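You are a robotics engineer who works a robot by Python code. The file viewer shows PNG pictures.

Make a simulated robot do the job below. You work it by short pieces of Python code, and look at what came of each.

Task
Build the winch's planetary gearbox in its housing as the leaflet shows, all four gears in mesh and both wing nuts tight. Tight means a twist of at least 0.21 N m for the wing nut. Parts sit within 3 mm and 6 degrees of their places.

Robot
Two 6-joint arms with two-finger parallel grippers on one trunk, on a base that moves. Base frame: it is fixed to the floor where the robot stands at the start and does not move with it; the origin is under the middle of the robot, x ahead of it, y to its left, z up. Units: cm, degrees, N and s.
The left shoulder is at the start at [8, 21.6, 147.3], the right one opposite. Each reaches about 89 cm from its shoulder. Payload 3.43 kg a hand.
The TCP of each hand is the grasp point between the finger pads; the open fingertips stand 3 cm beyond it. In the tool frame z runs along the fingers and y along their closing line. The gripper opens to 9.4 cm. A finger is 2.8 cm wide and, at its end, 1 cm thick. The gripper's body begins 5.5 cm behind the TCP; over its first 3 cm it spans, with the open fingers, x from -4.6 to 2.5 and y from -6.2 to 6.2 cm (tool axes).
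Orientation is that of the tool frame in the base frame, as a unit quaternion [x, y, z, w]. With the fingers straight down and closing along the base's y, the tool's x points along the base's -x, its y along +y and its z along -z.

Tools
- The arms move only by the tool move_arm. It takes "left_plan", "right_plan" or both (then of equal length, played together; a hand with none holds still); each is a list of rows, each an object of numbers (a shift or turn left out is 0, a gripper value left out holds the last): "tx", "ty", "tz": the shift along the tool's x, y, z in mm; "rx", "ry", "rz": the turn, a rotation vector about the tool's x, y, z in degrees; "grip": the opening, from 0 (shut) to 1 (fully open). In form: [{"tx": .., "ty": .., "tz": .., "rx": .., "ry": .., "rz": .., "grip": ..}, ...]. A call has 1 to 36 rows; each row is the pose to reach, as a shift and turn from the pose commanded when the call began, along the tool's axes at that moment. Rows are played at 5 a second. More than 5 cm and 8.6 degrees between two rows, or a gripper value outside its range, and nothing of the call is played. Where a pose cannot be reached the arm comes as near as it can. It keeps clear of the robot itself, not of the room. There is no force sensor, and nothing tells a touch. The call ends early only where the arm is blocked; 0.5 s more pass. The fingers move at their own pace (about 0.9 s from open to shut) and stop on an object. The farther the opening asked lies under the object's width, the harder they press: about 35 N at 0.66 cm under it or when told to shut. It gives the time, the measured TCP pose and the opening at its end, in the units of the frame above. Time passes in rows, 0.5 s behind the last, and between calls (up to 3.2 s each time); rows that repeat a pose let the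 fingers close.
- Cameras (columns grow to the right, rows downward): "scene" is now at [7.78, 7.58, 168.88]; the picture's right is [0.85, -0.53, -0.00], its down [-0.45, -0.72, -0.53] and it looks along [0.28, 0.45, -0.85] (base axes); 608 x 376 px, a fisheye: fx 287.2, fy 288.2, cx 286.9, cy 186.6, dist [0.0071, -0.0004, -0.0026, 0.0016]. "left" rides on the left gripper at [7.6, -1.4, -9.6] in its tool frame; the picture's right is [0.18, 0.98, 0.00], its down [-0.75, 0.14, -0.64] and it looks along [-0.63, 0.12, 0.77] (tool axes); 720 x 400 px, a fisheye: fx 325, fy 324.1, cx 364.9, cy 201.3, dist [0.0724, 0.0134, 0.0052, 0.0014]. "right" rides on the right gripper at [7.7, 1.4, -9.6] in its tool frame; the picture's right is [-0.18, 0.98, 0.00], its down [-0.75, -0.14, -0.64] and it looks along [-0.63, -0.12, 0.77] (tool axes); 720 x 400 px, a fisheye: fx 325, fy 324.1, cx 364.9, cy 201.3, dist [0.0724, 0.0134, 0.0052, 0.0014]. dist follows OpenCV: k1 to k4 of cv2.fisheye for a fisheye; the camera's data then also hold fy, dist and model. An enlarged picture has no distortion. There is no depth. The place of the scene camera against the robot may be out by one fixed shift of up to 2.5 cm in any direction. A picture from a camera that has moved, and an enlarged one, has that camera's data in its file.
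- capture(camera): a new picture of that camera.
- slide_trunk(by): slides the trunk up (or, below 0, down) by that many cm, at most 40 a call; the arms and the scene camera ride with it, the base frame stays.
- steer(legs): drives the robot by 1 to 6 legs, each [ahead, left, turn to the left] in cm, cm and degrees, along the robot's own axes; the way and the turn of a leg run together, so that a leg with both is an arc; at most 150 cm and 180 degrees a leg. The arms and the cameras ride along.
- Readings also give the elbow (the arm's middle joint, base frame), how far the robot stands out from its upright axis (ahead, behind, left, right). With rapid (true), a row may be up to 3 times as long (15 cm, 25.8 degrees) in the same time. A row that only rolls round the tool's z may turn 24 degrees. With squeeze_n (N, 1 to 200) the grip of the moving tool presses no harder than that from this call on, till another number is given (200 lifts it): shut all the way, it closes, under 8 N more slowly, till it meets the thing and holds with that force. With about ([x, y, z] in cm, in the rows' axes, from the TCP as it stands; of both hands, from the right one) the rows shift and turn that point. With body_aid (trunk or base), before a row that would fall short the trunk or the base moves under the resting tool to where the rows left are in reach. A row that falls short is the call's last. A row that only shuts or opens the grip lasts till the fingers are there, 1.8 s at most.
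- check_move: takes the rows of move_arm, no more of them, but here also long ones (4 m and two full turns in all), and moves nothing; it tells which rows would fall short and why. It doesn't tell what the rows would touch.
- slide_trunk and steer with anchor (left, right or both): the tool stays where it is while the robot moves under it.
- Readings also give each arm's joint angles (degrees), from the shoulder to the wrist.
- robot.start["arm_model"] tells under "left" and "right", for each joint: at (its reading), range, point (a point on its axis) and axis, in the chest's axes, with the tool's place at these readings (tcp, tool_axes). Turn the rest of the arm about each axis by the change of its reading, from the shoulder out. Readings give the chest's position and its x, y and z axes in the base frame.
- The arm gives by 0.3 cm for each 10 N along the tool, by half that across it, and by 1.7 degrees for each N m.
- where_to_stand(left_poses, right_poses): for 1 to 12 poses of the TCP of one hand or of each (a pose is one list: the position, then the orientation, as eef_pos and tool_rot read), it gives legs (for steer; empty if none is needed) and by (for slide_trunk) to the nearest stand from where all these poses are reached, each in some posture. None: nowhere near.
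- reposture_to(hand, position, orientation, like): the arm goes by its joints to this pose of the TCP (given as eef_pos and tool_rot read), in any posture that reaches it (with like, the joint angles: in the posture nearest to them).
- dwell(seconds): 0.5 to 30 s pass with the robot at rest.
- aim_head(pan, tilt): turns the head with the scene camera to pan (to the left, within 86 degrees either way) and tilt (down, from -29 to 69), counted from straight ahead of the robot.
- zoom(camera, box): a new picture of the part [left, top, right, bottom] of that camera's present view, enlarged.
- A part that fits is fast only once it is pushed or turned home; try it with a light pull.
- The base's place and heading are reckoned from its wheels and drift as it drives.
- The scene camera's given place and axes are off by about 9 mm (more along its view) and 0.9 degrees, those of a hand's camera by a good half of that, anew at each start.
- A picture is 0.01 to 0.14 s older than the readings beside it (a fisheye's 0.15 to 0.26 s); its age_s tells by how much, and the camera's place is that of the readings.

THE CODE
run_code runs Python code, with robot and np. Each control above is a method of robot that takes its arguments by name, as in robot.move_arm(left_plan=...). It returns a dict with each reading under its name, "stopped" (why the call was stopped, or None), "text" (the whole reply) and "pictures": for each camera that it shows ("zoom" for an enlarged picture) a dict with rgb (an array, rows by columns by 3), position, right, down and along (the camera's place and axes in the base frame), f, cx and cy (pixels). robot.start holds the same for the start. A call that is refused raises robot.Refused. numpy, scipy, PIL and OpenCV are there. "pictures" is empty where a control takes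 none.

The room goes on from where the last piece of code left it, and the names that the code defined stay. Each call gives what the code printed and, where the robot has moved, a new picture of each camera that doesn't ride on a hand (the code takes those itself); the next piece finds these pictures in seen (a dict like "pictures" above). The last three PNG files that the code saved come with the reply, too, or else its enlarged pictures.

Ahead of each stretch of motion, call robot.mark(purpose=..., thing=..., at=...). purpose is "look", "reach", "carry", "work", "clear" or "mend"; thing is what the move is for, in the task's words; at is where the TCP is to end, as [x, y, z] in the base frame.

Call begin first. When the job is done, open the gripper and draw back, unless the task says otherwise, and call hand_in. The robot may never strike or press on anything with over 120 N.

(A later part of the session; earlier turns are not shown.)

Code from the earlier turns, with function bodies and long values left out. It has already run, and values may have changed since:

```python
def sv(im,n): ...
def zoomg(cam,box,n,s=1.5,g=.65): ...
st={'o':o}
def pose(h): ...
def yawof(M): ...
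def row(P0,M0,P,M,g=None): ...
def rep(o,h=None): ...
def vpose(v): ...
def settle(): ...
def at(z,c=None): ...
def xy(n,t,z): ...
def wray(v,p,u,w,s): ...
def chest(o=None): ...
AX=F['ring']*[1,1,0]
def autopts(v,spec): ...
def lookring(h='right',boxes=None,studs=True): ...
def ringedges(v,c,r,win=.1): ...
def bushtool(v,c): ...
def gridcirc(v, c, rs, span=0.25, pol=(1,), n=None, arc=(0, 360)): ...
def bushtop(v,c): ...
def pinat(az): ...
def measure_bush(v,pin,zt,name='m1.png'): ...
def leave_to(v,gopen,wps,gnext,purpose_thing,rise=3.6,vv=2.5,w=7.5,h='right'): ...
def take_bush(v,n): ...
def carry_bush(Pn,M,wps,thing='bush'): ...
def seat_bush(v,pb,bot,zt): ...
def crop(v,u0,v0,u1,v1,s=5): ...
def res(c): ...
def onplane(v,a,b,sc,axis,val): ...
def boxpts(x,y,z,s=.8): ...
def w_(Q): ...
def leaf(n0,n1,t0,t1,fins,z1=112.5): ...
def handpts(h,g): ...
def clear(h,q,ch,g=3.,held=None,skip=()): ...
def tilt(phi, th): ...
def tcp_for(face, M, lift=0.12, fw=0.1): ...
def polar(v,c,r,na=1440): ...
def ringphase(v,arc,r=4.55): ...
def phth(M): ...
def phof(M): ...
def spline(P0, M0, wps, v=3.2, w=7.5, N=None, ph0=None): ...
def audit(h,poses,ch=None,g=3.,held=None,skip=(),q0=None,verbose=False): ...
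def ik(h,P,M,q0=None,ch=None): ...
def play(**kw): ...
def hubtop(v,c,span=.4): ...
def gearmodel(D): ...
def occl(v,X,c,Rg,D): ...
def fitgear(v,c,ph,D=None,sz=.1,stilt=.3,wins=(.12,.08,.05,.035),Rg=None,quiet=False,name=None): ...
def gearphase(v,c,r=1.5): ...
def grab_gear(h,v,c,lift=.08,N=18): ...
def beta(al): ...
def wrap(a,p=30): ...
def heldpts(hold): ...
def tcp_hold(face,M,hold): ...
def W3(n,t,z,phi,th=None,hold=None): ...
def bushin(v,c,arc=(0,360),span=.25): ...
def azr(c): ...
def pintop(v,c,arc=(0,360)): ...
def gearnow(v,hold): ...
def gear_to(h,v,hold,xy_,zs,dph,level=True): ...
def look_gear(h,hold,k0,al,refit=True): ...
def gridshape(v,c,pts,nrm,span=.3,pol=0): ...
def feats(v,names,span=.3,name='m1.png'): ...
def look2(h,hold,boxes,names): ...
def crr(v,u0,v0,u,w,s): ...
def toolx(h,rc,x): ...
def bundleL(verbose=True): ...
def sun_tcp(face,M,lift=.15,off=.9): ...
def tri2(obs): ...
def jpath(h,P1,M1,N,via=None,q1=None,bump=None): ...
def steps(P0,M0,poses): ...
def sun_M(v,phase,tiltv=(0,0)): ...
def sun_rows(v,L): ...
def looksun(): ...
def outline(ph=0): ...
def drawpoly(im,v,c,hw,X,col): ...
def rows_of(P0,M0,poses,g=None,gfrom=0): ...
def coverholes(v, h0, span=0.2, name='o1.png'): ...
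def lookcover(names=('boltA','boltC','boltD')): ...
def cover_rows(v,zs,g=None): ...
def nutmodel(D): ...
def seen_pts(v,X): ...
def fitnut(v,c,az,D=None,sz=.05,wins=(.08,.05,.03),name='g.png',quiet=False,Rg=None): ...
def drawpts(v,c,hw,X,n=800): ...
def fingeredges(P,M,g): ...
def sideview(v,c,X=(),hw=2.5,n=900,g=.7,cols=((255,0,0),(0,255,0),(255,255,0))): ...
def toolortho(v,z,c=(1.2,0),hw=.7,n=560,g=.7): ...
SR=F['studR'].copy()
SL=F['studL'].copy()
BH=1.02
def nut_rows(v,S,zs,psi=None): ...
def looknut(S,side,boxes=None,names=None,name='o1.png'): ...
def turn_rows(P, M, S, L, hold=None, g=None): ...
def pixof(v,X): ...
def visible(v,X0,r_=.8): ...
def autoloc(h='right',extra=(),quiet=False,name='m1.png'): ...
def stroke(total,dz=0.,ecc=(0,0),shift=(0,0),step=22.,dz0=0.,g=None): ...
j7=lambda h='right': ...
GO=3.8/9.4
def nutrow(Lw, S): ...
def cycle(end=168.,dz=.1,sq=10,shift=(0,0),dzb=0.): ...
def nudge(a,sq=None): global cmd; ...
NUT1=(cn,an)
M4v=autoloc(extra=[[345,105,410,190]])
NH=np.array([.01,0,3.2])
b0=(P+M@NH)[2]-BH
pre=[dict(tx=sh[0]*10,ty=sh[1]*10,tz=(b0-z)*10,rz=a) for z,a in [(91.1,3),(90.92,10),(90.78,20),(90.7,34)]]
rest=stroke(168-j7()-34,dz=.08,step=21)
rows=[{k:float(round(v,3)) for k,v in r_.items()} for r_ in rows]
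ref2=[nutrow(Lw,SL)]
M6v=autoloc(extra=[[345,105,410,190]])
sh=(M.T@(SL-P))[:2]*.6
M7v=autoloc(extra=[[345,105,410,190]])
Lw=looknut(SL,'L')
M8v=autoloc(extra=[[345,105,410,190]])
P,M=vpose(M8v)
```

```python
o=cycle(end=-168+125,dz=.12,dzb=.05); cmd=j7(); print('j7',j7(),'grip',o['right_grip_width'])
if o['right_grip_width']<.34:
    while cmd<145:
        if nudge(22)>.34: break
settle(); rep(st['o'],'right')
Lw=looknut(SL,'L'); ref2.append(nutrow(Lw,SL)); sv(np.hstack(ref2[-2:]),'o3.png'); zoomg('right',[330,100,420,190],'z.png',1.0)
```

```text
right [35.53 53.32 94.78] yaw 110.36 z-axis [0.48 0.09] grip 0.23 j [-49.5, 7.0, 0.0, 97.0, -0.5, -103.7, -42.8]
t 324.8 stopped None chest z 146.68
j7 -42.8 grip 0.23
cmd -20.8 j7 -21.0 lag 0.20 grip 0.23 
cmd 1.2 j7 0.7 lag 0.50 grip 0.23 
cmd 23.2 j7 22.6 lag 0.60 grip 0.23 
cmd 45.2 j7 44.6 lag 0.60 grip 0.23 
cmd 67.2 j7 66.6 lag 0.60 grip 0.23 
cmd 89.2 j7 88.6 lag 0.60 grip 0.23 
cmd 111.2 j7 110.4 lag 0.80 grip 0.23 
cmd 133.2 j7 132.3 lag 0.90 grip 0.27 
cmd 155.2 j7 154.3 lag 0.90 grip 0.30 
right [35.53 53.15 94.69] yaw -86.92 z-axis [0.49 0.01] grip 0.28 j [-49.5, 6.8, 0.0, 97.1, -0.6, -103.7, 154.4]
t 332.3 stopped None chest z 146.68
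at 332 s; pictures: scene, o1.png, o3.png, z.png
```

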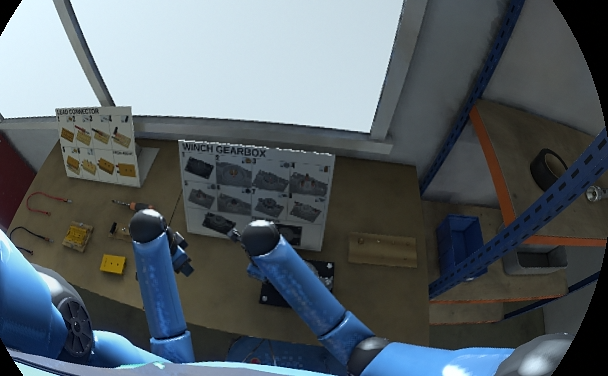

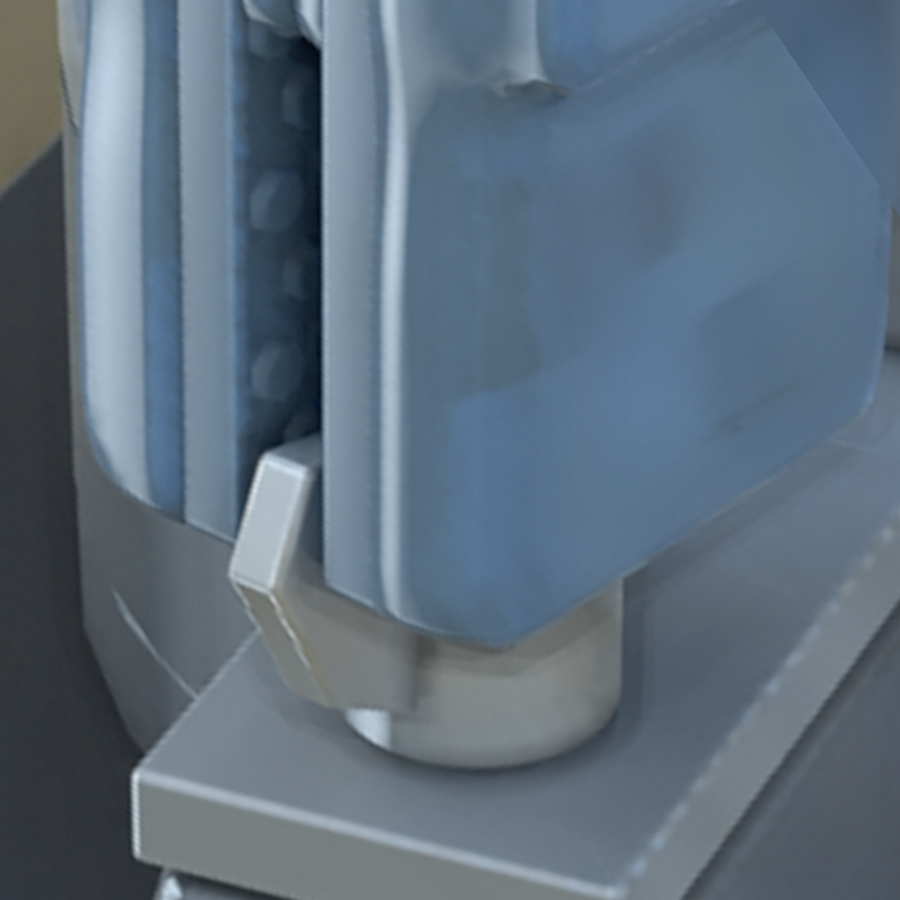

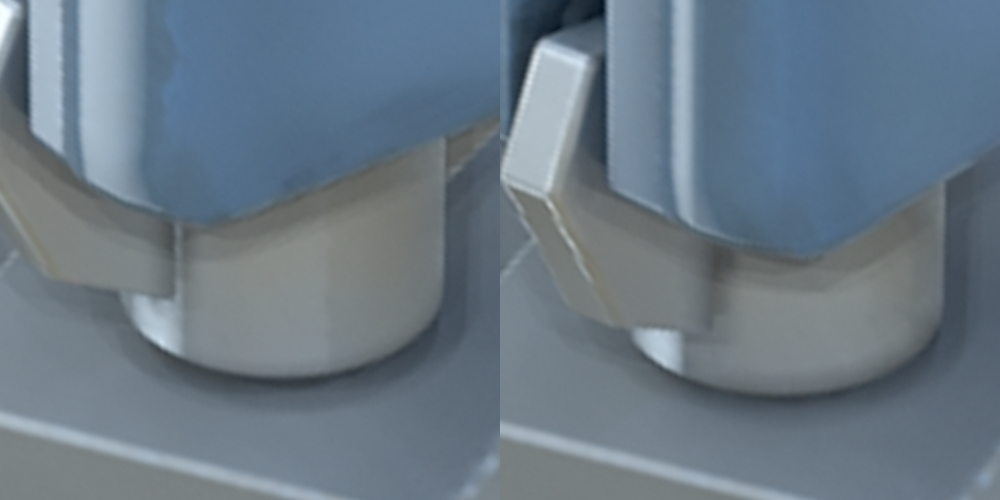

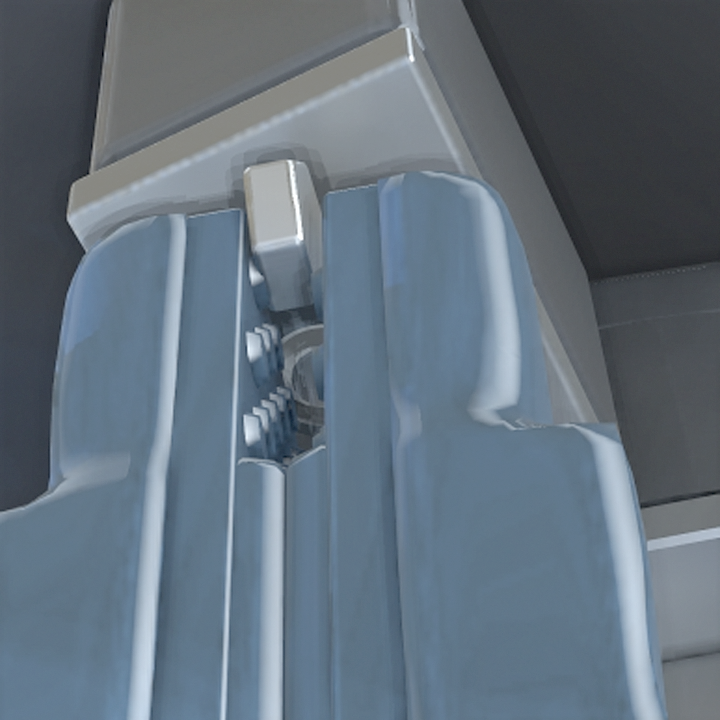

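```python
ja=j7(); o=robot.move_arm(right_plan=[dict(rz=7,grip=0.),dict(rz=14,grip=0.)],squeeze_n=16); st['o']=o; cmd+=14
settle(); o=st['o']; print('cmd %.1f j7 %.1f lag %.2f grip %.2f'%(cmd,j7(),cmd-j7(),o['right_grip_width']))
Lw=looknut(SL,'L'); zoomg('right',[330,100,420,190],'z.png',1.0)
Ma=autoloc(extra=[[340,105,415,195]]); ya=yawof(vpose(Ma)[1]); ja=j7()
```

```text
cmd 169.2 j7 168.4 lag 0.80 grip 0.26
  boltB [-0.055 -0.07   0.   ] 8.29
  boltD [-0.145 -0.115  0.   ] 6.87
loc d [ 0.076  0.033 -0.139  0.007 -0.013 -0.019] sd [0.019 0.018 0.024] cost 1.2 TCP [35.462 53.17  94.664] yaw -100.86 tilt [ 0.541 -0.072] reading [35.53 53.15 94.67]
at 334 s; pictures: scene, o1.png, z.png, m1.png
```

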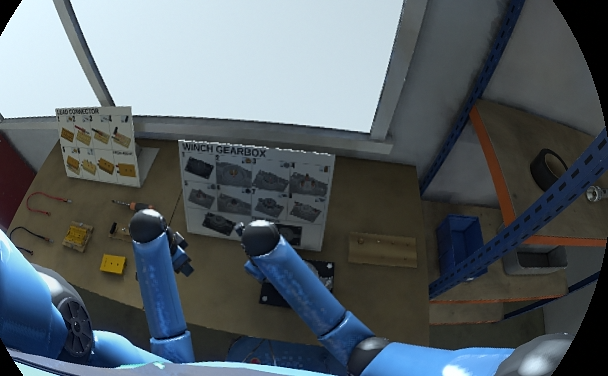

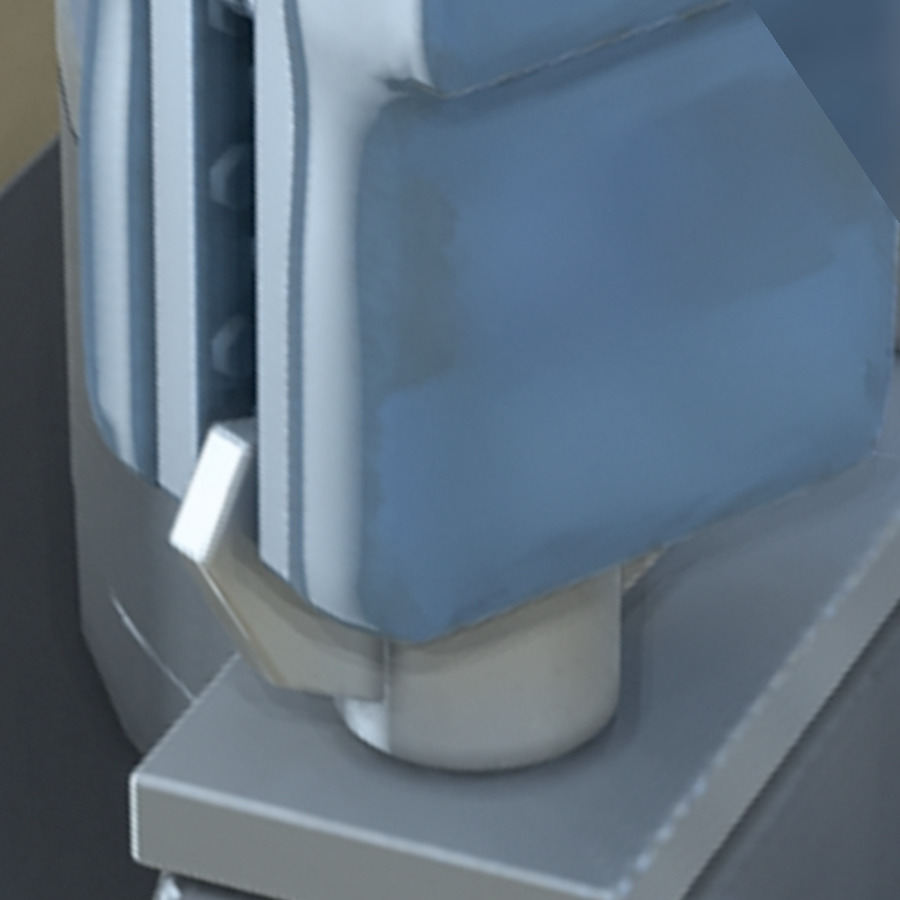

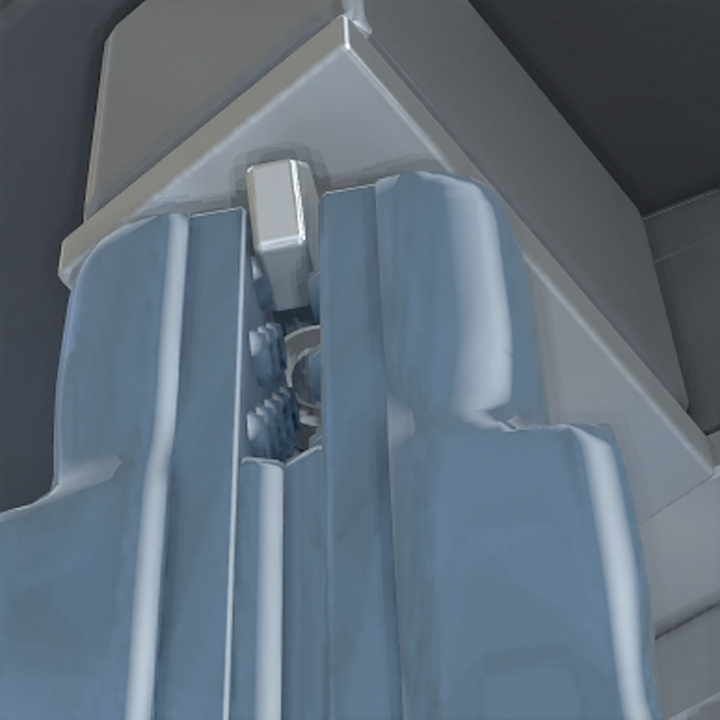

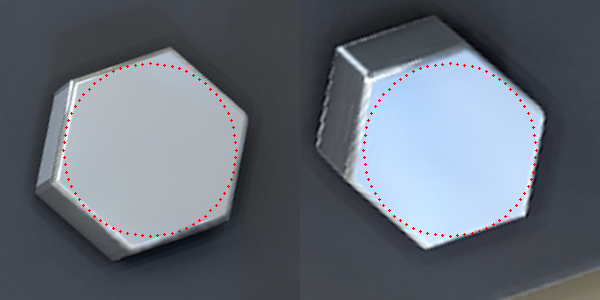

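```python
back=stroke(-180,step=23.9)
o=play(right_plan=[dict(grip=GO)]+back+[dict(rz=-180,grip=0.)],squeeze_n=16); cmd=j7(); print(j7(),o['right_grip_width'])
while cmd<140 and st['o']['right_grip_width']<.35: nudge(12)
settle(); rep(st['o'],'right')
Lw=looknut(SL,'L'); zoomg('right',[330,100,420,190],'z.png',1.0)
Ma=autoloc(extra=[[340,105,415,195]]); ya=yawof(vpose(Ma)[1]); ja=j7()
```

```text
right [35.42 53.27 94.74] yaw 78.96 z-axis [0.51 0.28] grip 0.21 j [-49.4, 6.9, 0.0, 97.1, -0.4, -103.6, -11.5]
t 339.3 stopped None chest z 146.68
-11.5 0.21
cmd 0.5 j7 -0.2 lag 0.70 grip 0.25 
cmd 12.5 j7 12.1 lag 0.40 grip 0.25 
cmd 24.5 j7 24.1 lag 0.40 grip 0.25 
cmd 36.5 j7 36.2 lag 0.30 grip 0.25 
cmd 48.5 j7 48.2 lag 0.30 grip 0.25 
cmd 60.5 j7 60.1 lag 0.40 grip 0.32 
cmd 72.5 j7 72.1 lag 0.40 grip 0.46 
right [35.42 53.24 94.71] yaw -4.47 z-axis [0.47 0.33] grip 0.4 j [-49.4, 6.8, 0.0, 97.1, -0.4, -103.5, 72.0]
t 344.7 stopped None chest z 146.68
  boltC [0.055 0.    0.   ] 6.43
  boltD [ 0.01 -0.03  0.  ] 9.51
loc d [-0.017  0.031  0.016  0.003  0.001 -0.092] sd [0.018 0.017 0.028] cost 3.3 TCP [35.499 53.211 94.657] yaw -4.57 tilt [0.509 0.179] reading [35.42 53.24 94.71]
at 345 s; pictures: scene, o1.png, z.png, m1.png
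```

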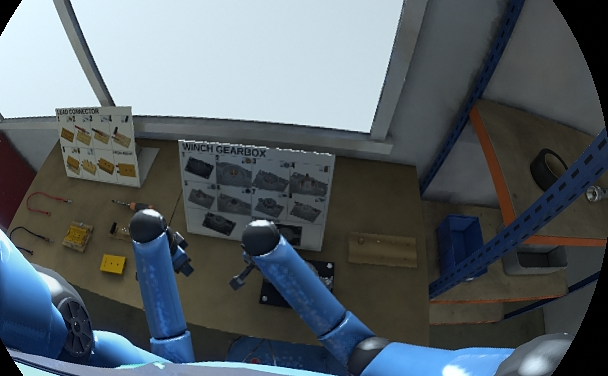

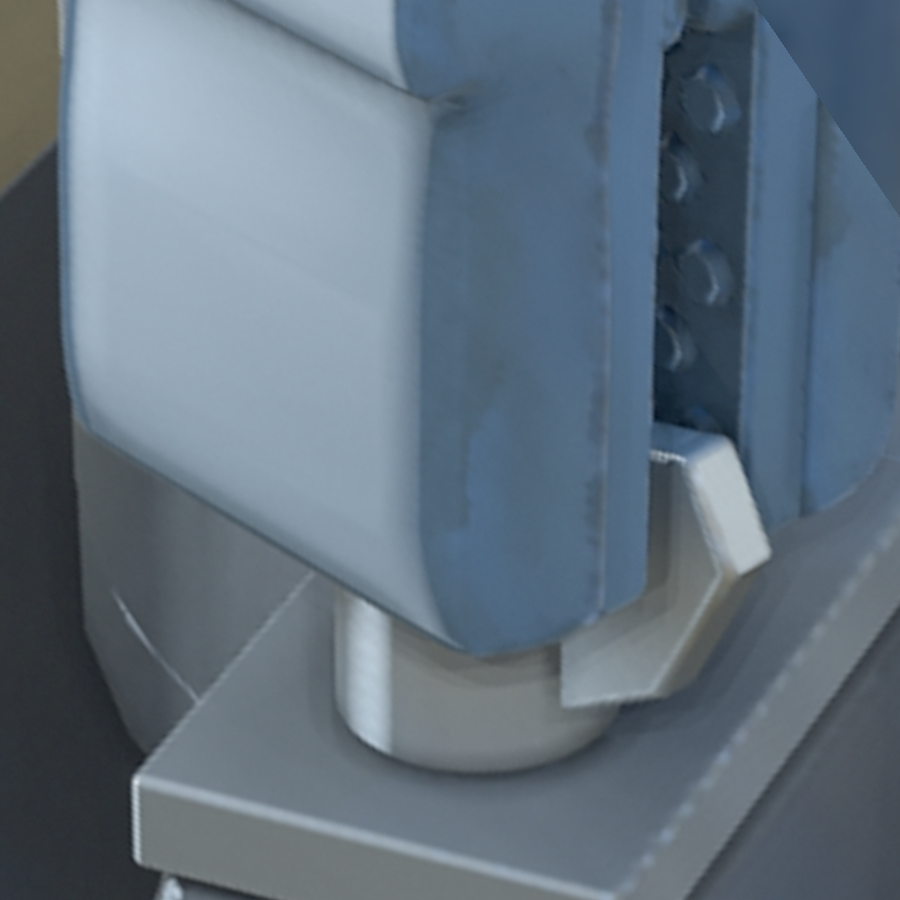

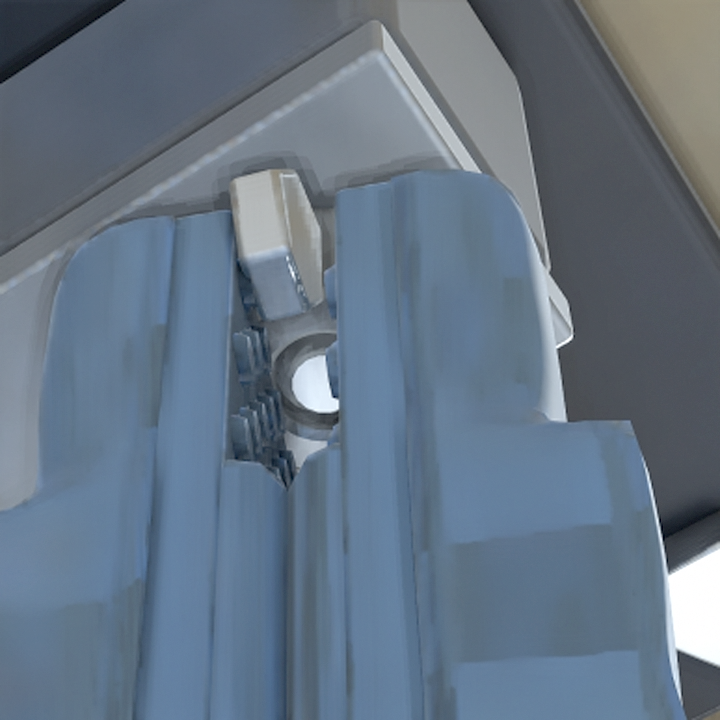

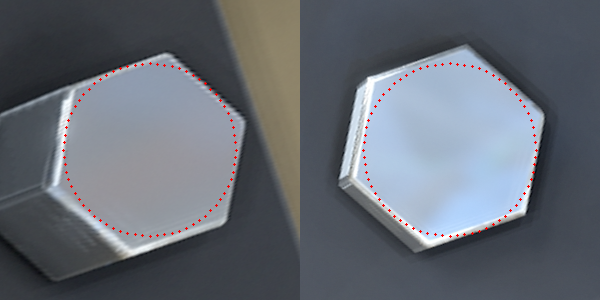

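```python
nudge(5); settle(); rep(st['o'],'right')
Ma=autoloc(extra=[[340,105,415,195]]); ya=yawof(vpose(Ma)[1]); ja=j7()
Lw=looknut(SL,'L',name='o2.png'); zoomg('right',[330,100,420,190],'z.png',1.0)
```

```text
cmd 77.5 j7 76.9 lag 0.60 grip 0.64 
right [35.39 53.25 94.71] yaw -9.29 z-axis [0.59 0.18] grip 0.64 j [-49.5, 6.8, 0.0, 97.1, -0.5, -103.6, 76.9]
t 346.2 stopped None chest z 146.68
  boltC [ 0.01 -0.12  0.  ] 5.34
  boltD [ 0.04  -0.155  0.   ] 8.29
loc d [-0.042  0.163  0.042  0.002  0.     0.031] sd [0.018 0.017 0.029] cost 1.4 TCP [35.468 53.241 94.781] yaw -9.40 tilt [0.587 0.155] reading [35.39 53.25 94.71]
at 346 s; pictures: scene, m1.png, o2.png, z.png
```

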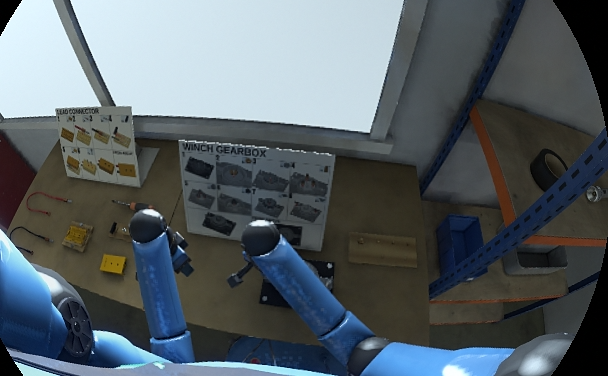

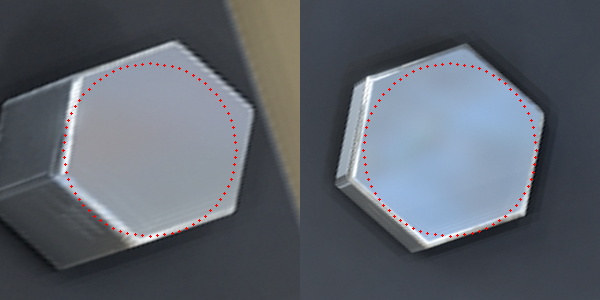

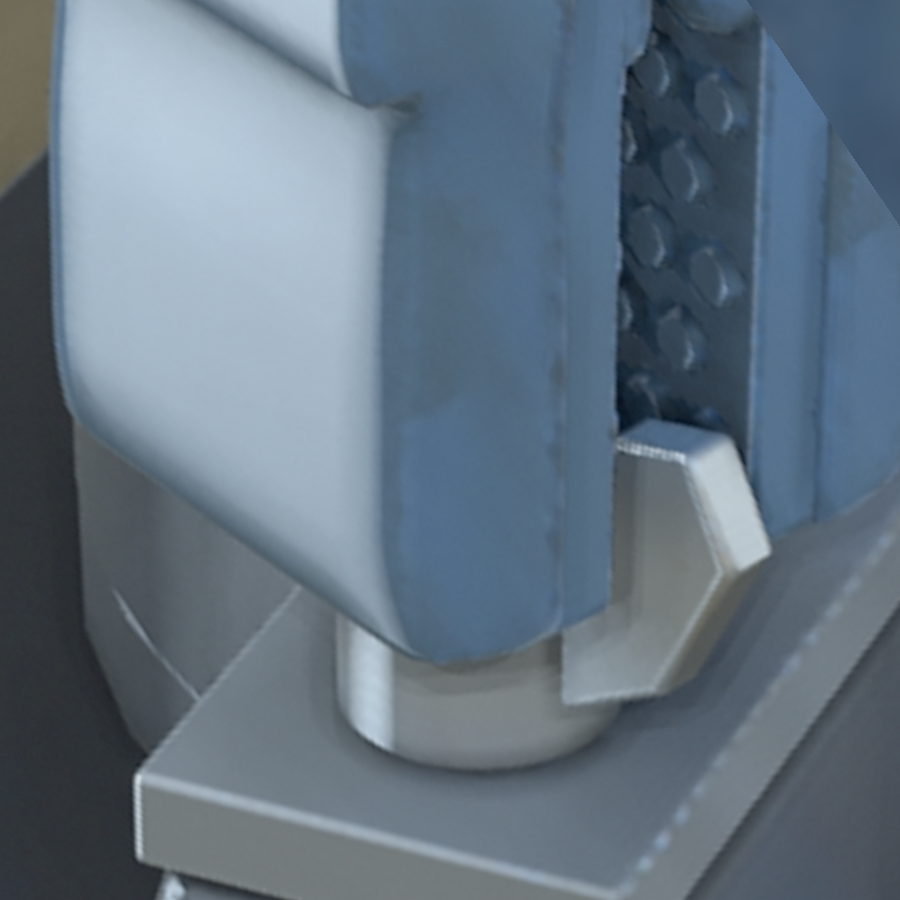

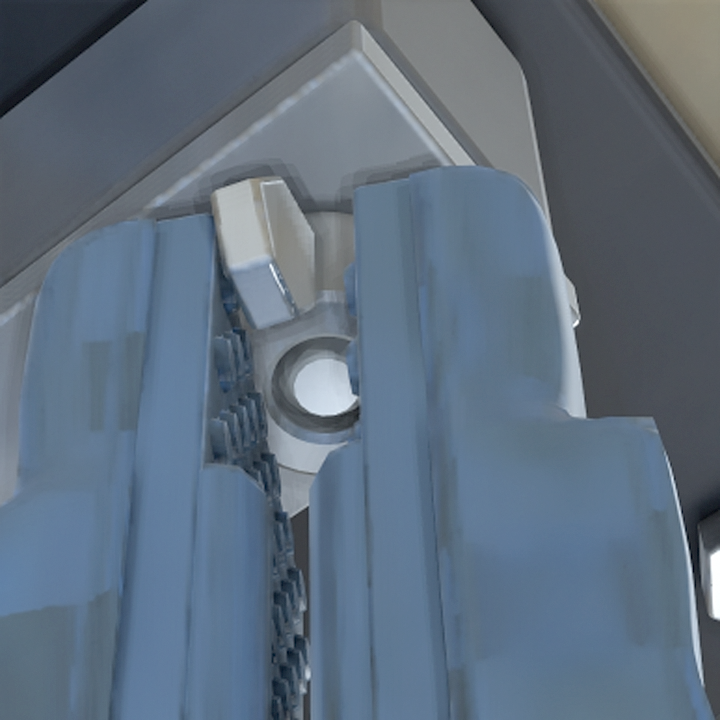

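```python
robot.mark(purpose='clear',thing='second wing nut',at=list(map(float,vpose(Ma)[0]+[0,0,3])))
y0=yawof(pose('right')[1])
o=robot.move_arm(right_plan=[dict(grip=3.0/9.4)]); settle(); rep(st['o'],'right')
Mb=autoloc(extra=[[340,105,415,195]]); yb=yawof(vpose(Mb)[1]); print('spring',ya-yb,j7()-ja,y0-yawof(pose('right')[1]))
cn,an=fitnut(Mb,at(91.45,SL),ya+9,sz=.3,wins=(.15,.1,.06,.03)); print(cn-SL); NUT2=(cn,an)
Lw=looknut(SL,'L')
```

```text
right [35.4  53.23 94.63] yaw -10.44 z-axis [0.58 0.06] grip 3.04 j [-49.5, 6.9, 0.0, 97.0, -0.4, -103.6, 78.0]
t 347.8 stopped None chest z 146.68
  boltC [0.055 0.025 0.   ] 6.34
  boltD [ 0.025 -0.01   0.   ] 8.64
loc d [-0.03   0.015  0.024 -0.     0.001 -0.071] sd [0.018 0.017 0.029] cost 1.9 TCP [35.37  53.228 94.687] yaw -10.51 tilt [0.546 0.144] reading [35.4  53.23 94.63]
spring 1.111942198136779 1.0999999999999943 1.151791995958673
nut [35.54  53.216 91.37 ] az -0.48 in tool [-0.14   0.005  3.318] rel az 10.03 n 102 mad 0.0069 bias [ 0.004 -0.003 -0.003  0.001  0.012]
[ 0.048 -0.005 -0.006]
at 348 s; pictures: scene, m1.png, g.png, o1.png
```

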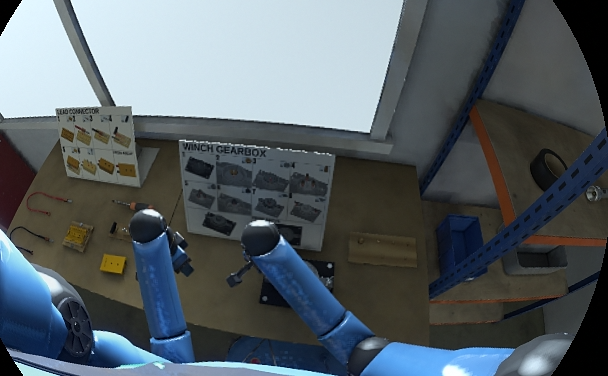

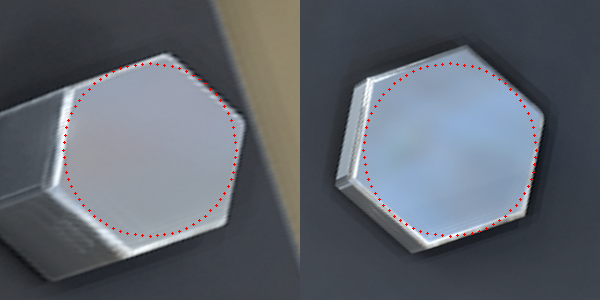

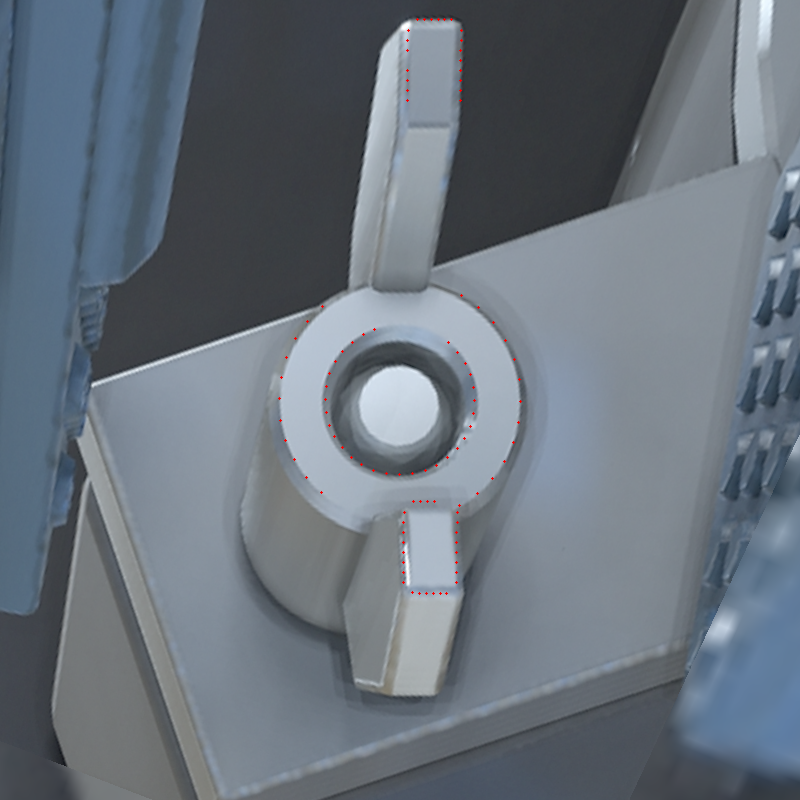

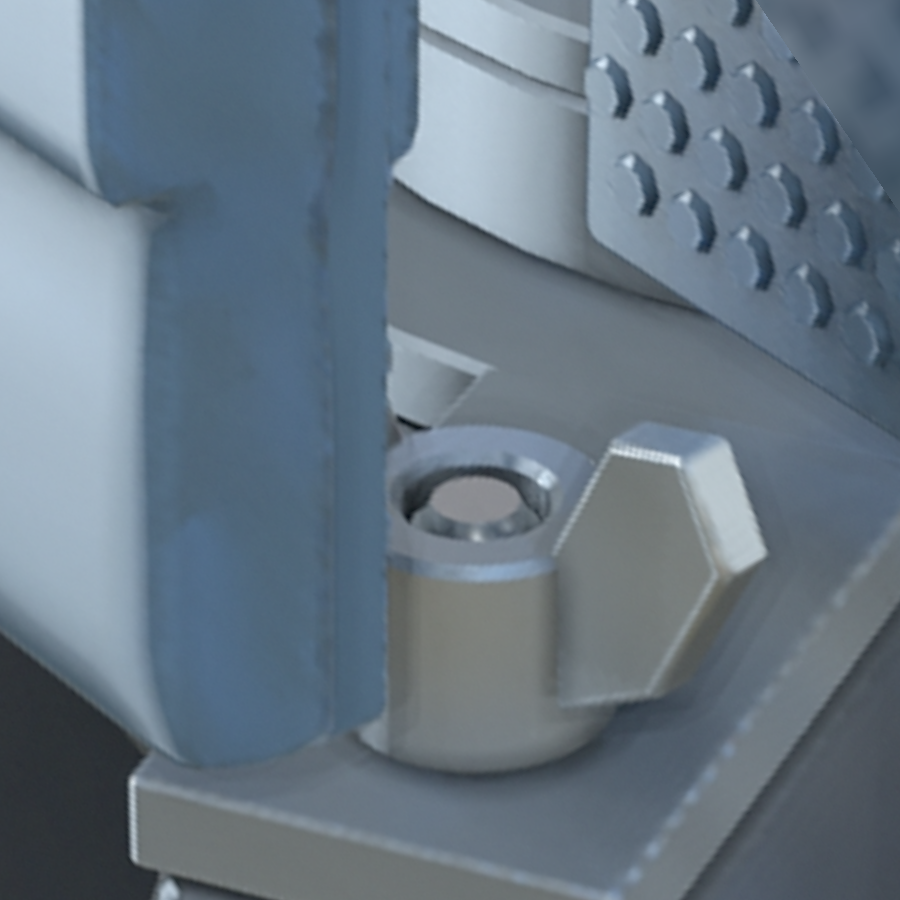

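```python
P,M=vpose(Mb); Tn=at(94.72,SR); ps=NUT1[1]
robot.mark(purpose='reach',thing='first wing nut',at=list(map(float,Tn)))
wr=[(P+[0,0,1.6],169.6,0),(at(97.5,SL+(SR-SL)*.2),169.6,0),(at(97.9,SL+(SR-SL)*.5),169.7,0),(at(97.5,SL+(SR-SL)*.8),ps+180,0),(Tn+[0,0,1.6],ps+180,0),(Tn,ps+180,0)]
pr_=spline(P,M,wr,v=2.2,w=7.5)
for p,m in pr_: print(np.round(p,2),'to axis %.1f'%np.linalg.norm((p-AX)[:2]),'tips %.1f'%(p[2]-3.05))
audit('right',pr_,g=2.,skip=('sun','housing'))
play(right_plan=rows_of(P,M,pr_,2.0/9.4,2)); settle()
Nc=autoloc(extra=[[340,105,415,195]]); cn,an=fitnut(Nc,at(91.4,SR),ps,sz=.2,wins=(.15,.1,.06,.03)); print(cn-SR,vpose(Nc)[0]-SR)
Lw=looknut(SR,'R')
```

```text
[35.37 53.23 95.85] to axis 8.2 tips 92.8
[35.7  52.37 96.97] to axis 7.3 tips 93.9
[36.55 50.1  97.5 ] to axis 4.9 tips 94.5
[37.21 48.18 97.75] to axis 2.9 tips 94.7
[37.87 46.22 97.89] to axis 0.8 tips 94.8
[38.53 44.26 97.87] to axis 1.3 tips 94.8
[39.19 42.3  97.7 ] to axis 3.3 tips 94.6
[39.86 40.34 97.43] to axis 5.4 tips 94.4
[40.61 38.1  96.79] to axis 7.8 tips 93.7
[40.76 37.69 95.68] to axis 8.2 tips 92.6
[40.76 37.69 94.72] to axis 8.2 tips 91.7
right 11 rows; near: {'table': (5.7, 10)} bad [] max dq [4. 2. 0. 4. 0. 2. 4.] end [ -28.   -9.    0.  114.    0. -105.   56.]
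right [40.88 37.77 94.8 ] yaw -9.98 z-axis [-0.24 -0.09] grip 2.18 j [-27.5, -8.7, 0.0, 114.2, 0.1, -105.8, 55.6]
t 350.4 stopped None chest z 146.68
  boltB [-0.07   0.145  0.   ] 9.36
  boltC [-0.115  0.145  0.   ] 11.42
loc d [ 0.101 -0.139 -0.006 -0.021 -0.001  0.07 ] sd [0.017 0.02  0.018] cost 2.8 TCP [40.896 37.72  94.689] yaw -9.87 tilt [-0.145 -0.079] reading [40.88 37.77 94.76]
nut [40.702 37.736 91.515] az -9.99 in tool [ 0.186 -0.011  3.175] rel az -0.12 n 102 mad 0.0101 bias [-0.014  0.004  0.005  0.     0.01 ]
[-0.053  0.047  0.139] [0.14  0.031 3.313]
at 351 s; pictures: scene, m1.png, g.png, o1.png
```

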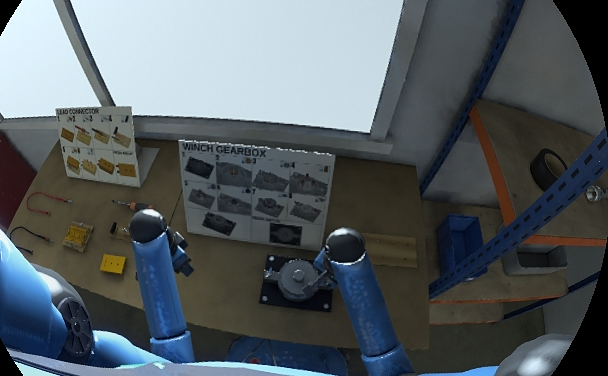

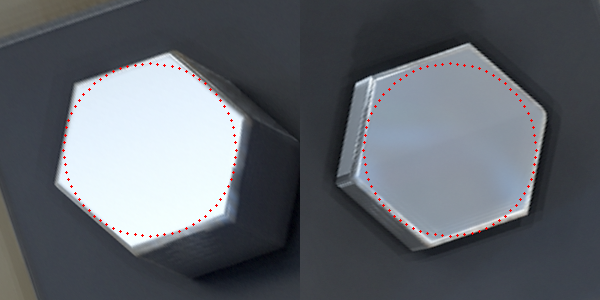

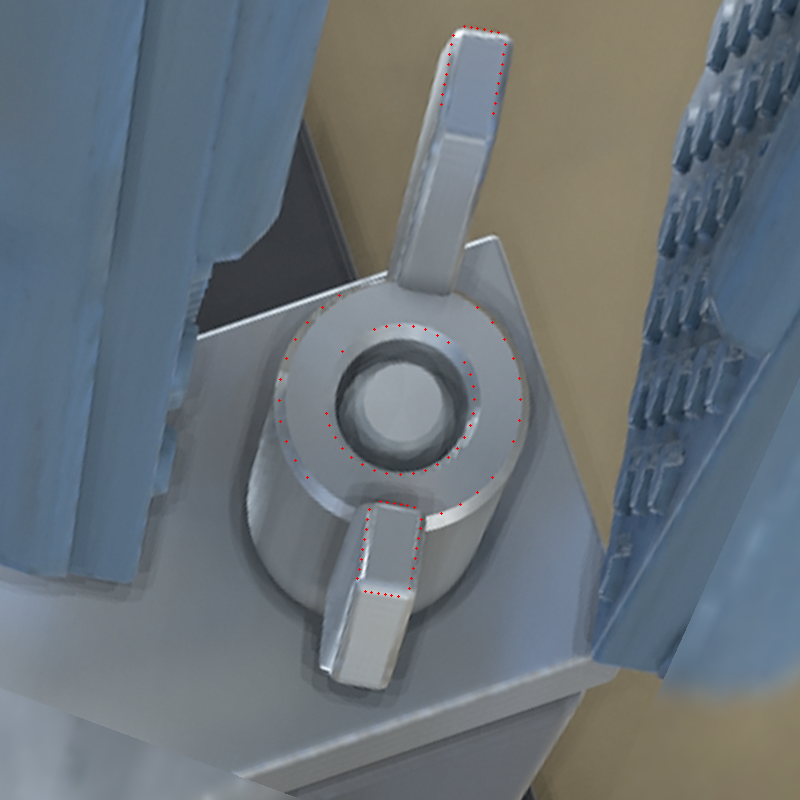

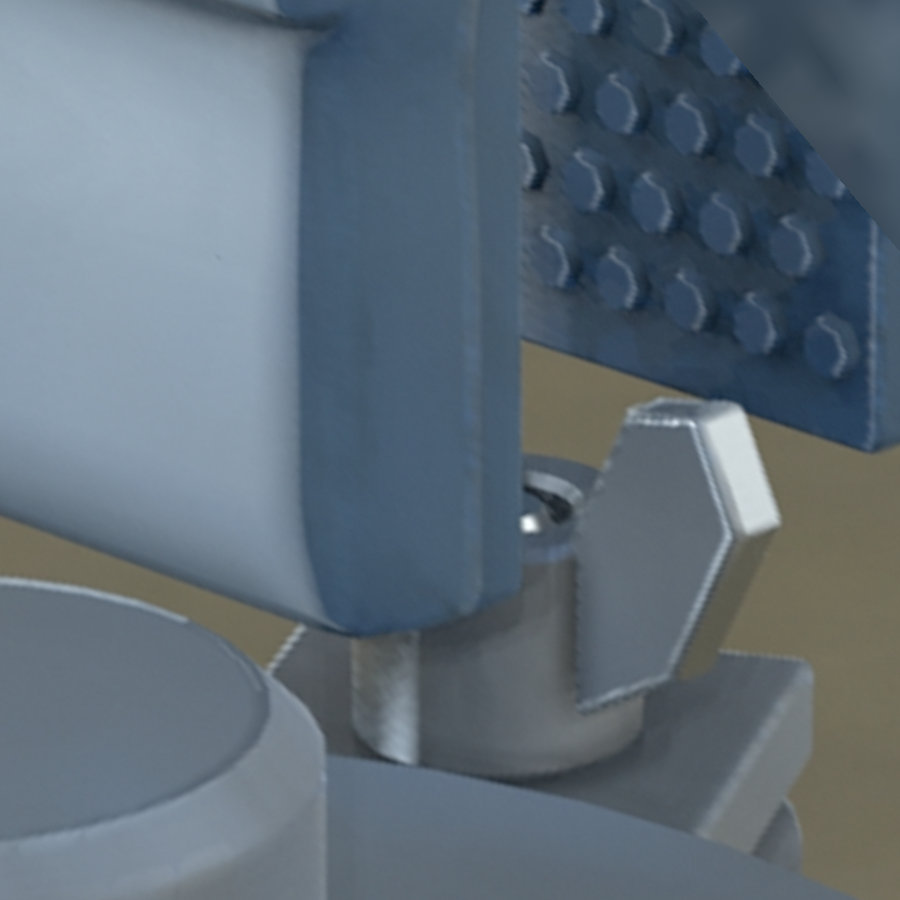

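```python
robot.mark(purpose='work',thing='first wing nut',at=list(map(float,at(94.7,SR))))
o=robot.move_arm(right_plan=[dict(tx=1.4),dict(tx=1.4,grip=0.),dict(tx=1.4,rz=4),dict(tx=1.4,rz=7)],squeeze_n=16); st['o']=o; settle(); rep(st['o'],'right')
ja=j7(); Lw=looknut(SR,'R'); zoomg('right',[330,100,420,190],'z.png',1.0)
```

```text
right [40.68 37.64 94.61] yaw -16.21 z-axis [-0.36 -0.06] grip 0.47 j [-27.5, -8.8, 0.0, 114.2, 0.2, -105.7, 61.9]
t 354.4 stopped None chest z 146.6
at 354 s; pictures: scene, o1.png, z.png
```

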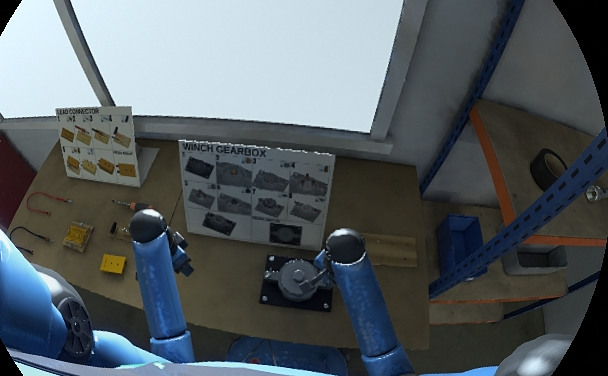

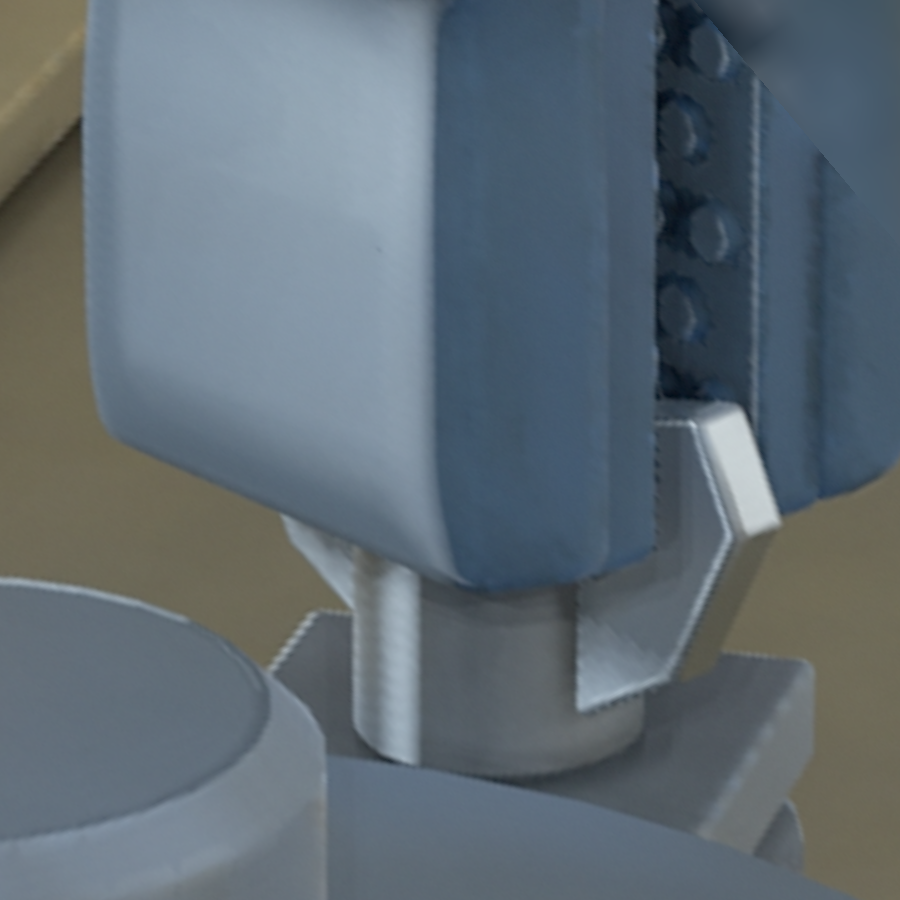

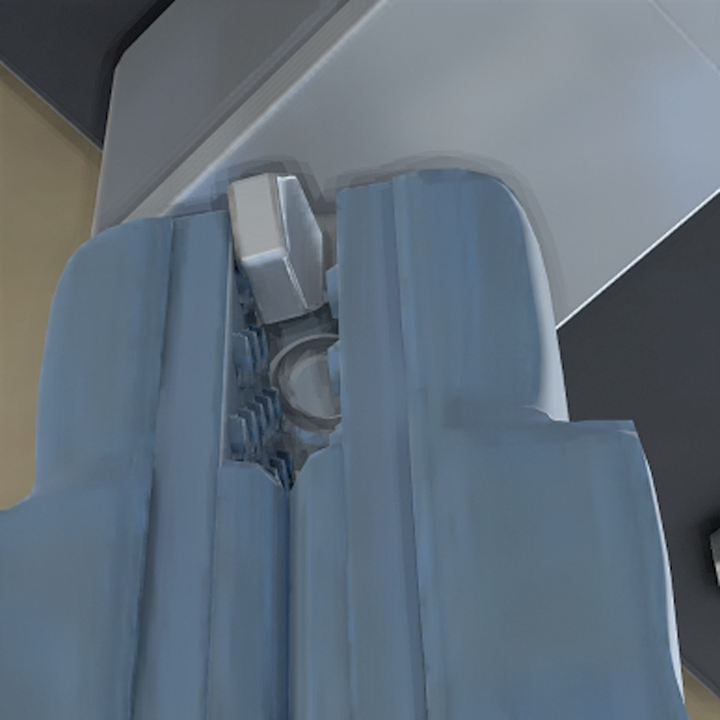

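```python
P,M=pose('right'); Te=xy(53,6,99.5)
robot.mark(purpose='clear',thing='first wing nut',at=list(map(float,Te)))
wr=[(xy(51.2,19,98.0),164,0),(Te,170,0)]
pr_=spline(P+[0,0,2.0],M,wr,v=3.2); audit('right',pr_,g=9.4,skip=('sun','housing'))
rows=[dict(grip=3.0/9.4),row(P,M,P+[0,0,.7],M,3./9.4),row(P,M,P+[0,0,2.0],M,3./9.4)]+rows_of(P,M,pr_,1.0,2)
play(right_plan=rows); settle()
zoomg('scene',[250,235,350,325],'z1.png',1.3,.75)
zoomg('left',[25,135,215,300],'z2.png',1.3,.7)
zoomg('scene',[0,90,460,340],'z3.png',1.5,.8)
```

```text
right 7 rows; near: {} bad [] max dq [6. 1. 0. 2. 0. 1. 8.] end [   5.   -8.    0.  123.   -0. -114.   23.]
right [48.09 22.91 99.53] yaw -10.91 z-axis [0.25 0.21] grip 9.36 j [5.3, -8.9, 0.0, 123.3, 0.2, -114.1, 23.8]
t 357.2 stopped None chest z 146.59
at 358 s; pictures: scene, z1.png, z2.png, z3.png
```

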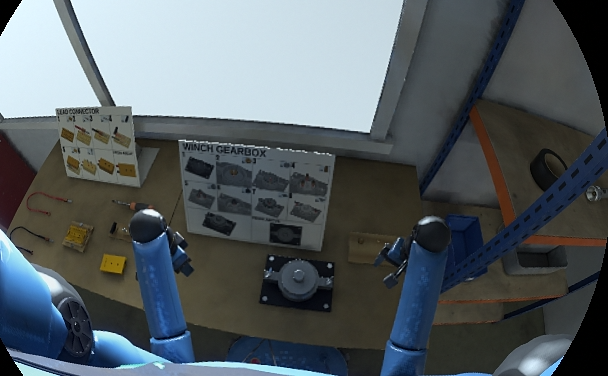

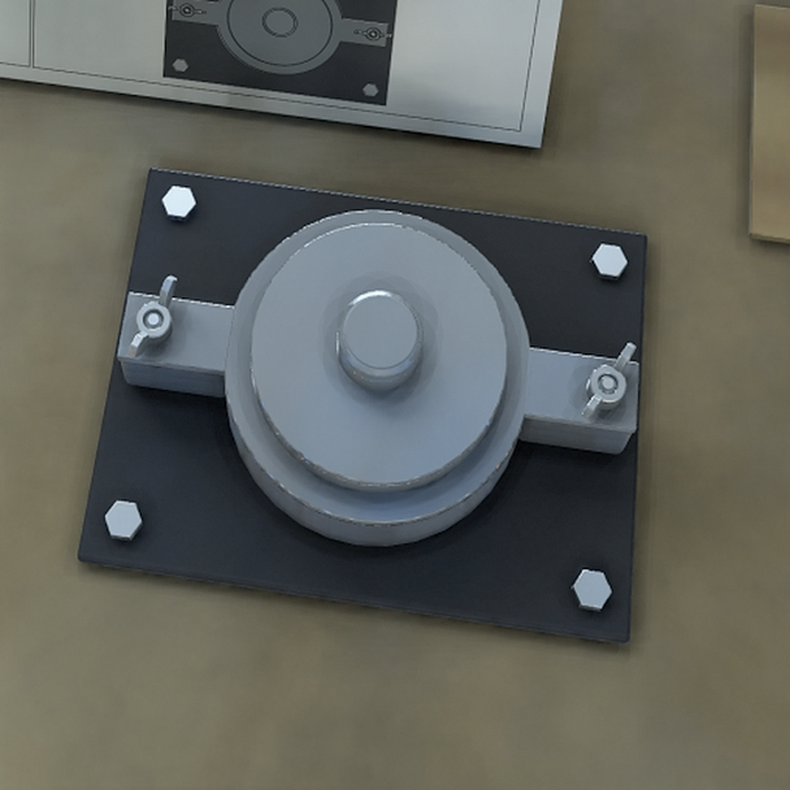

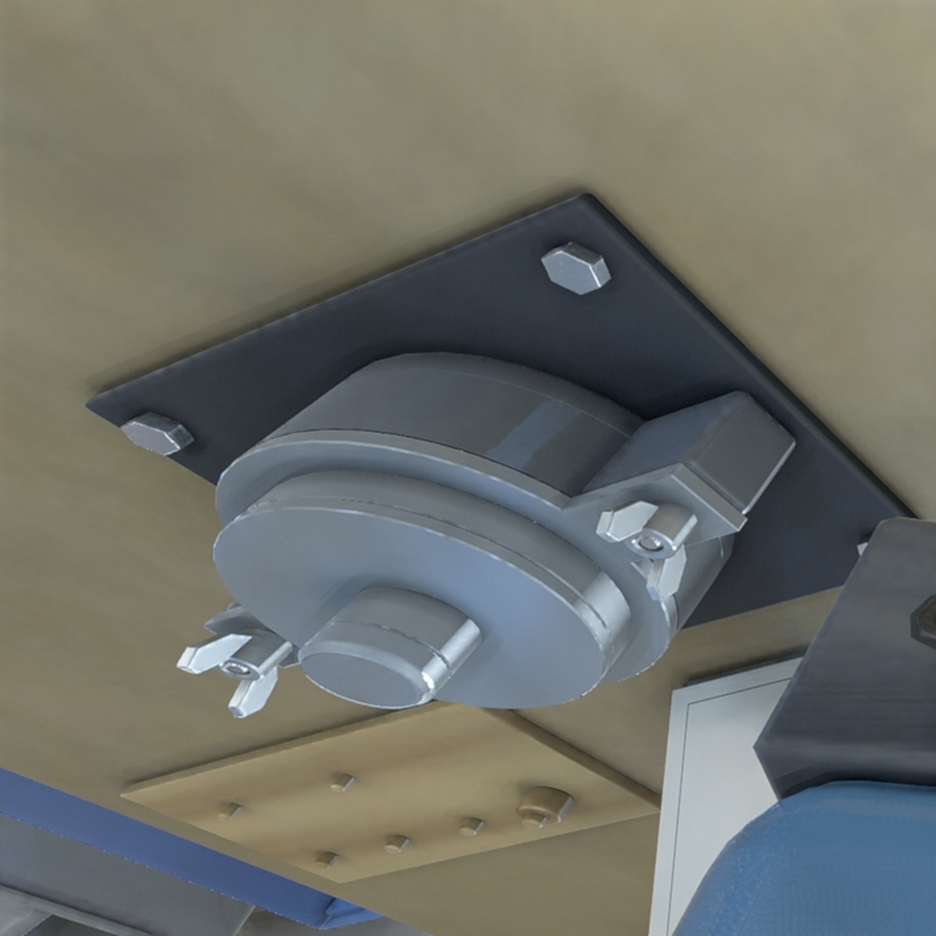

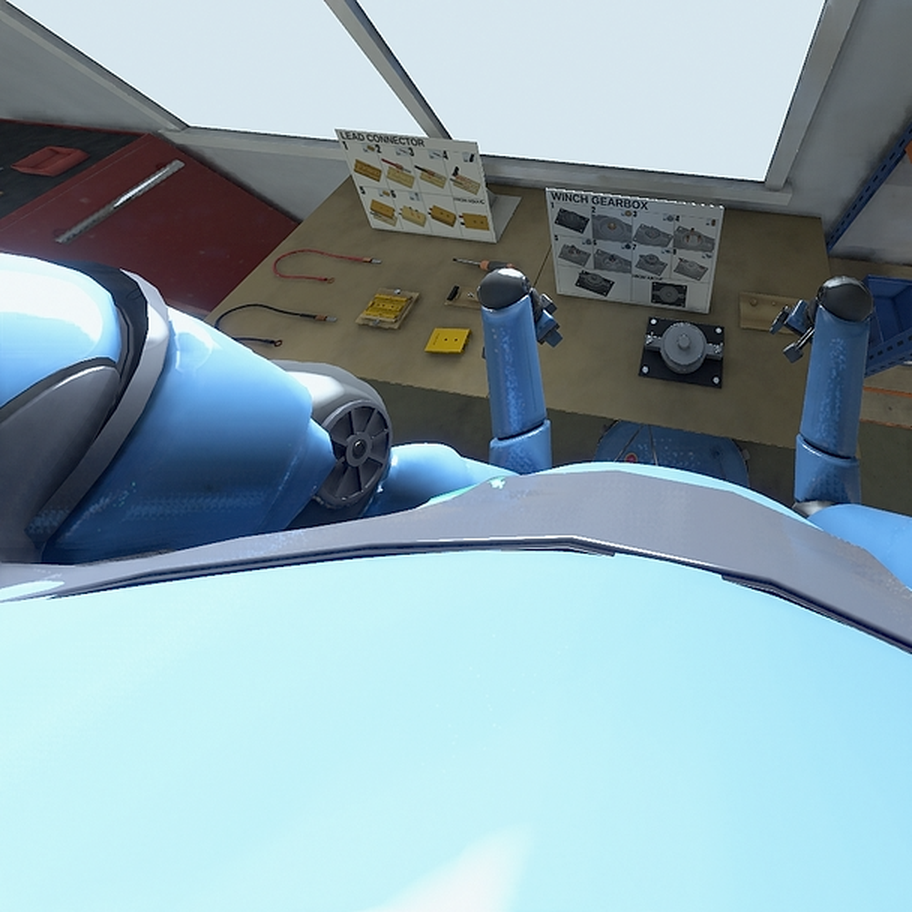

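Request:
hand_in()

```text
Handed in.
```

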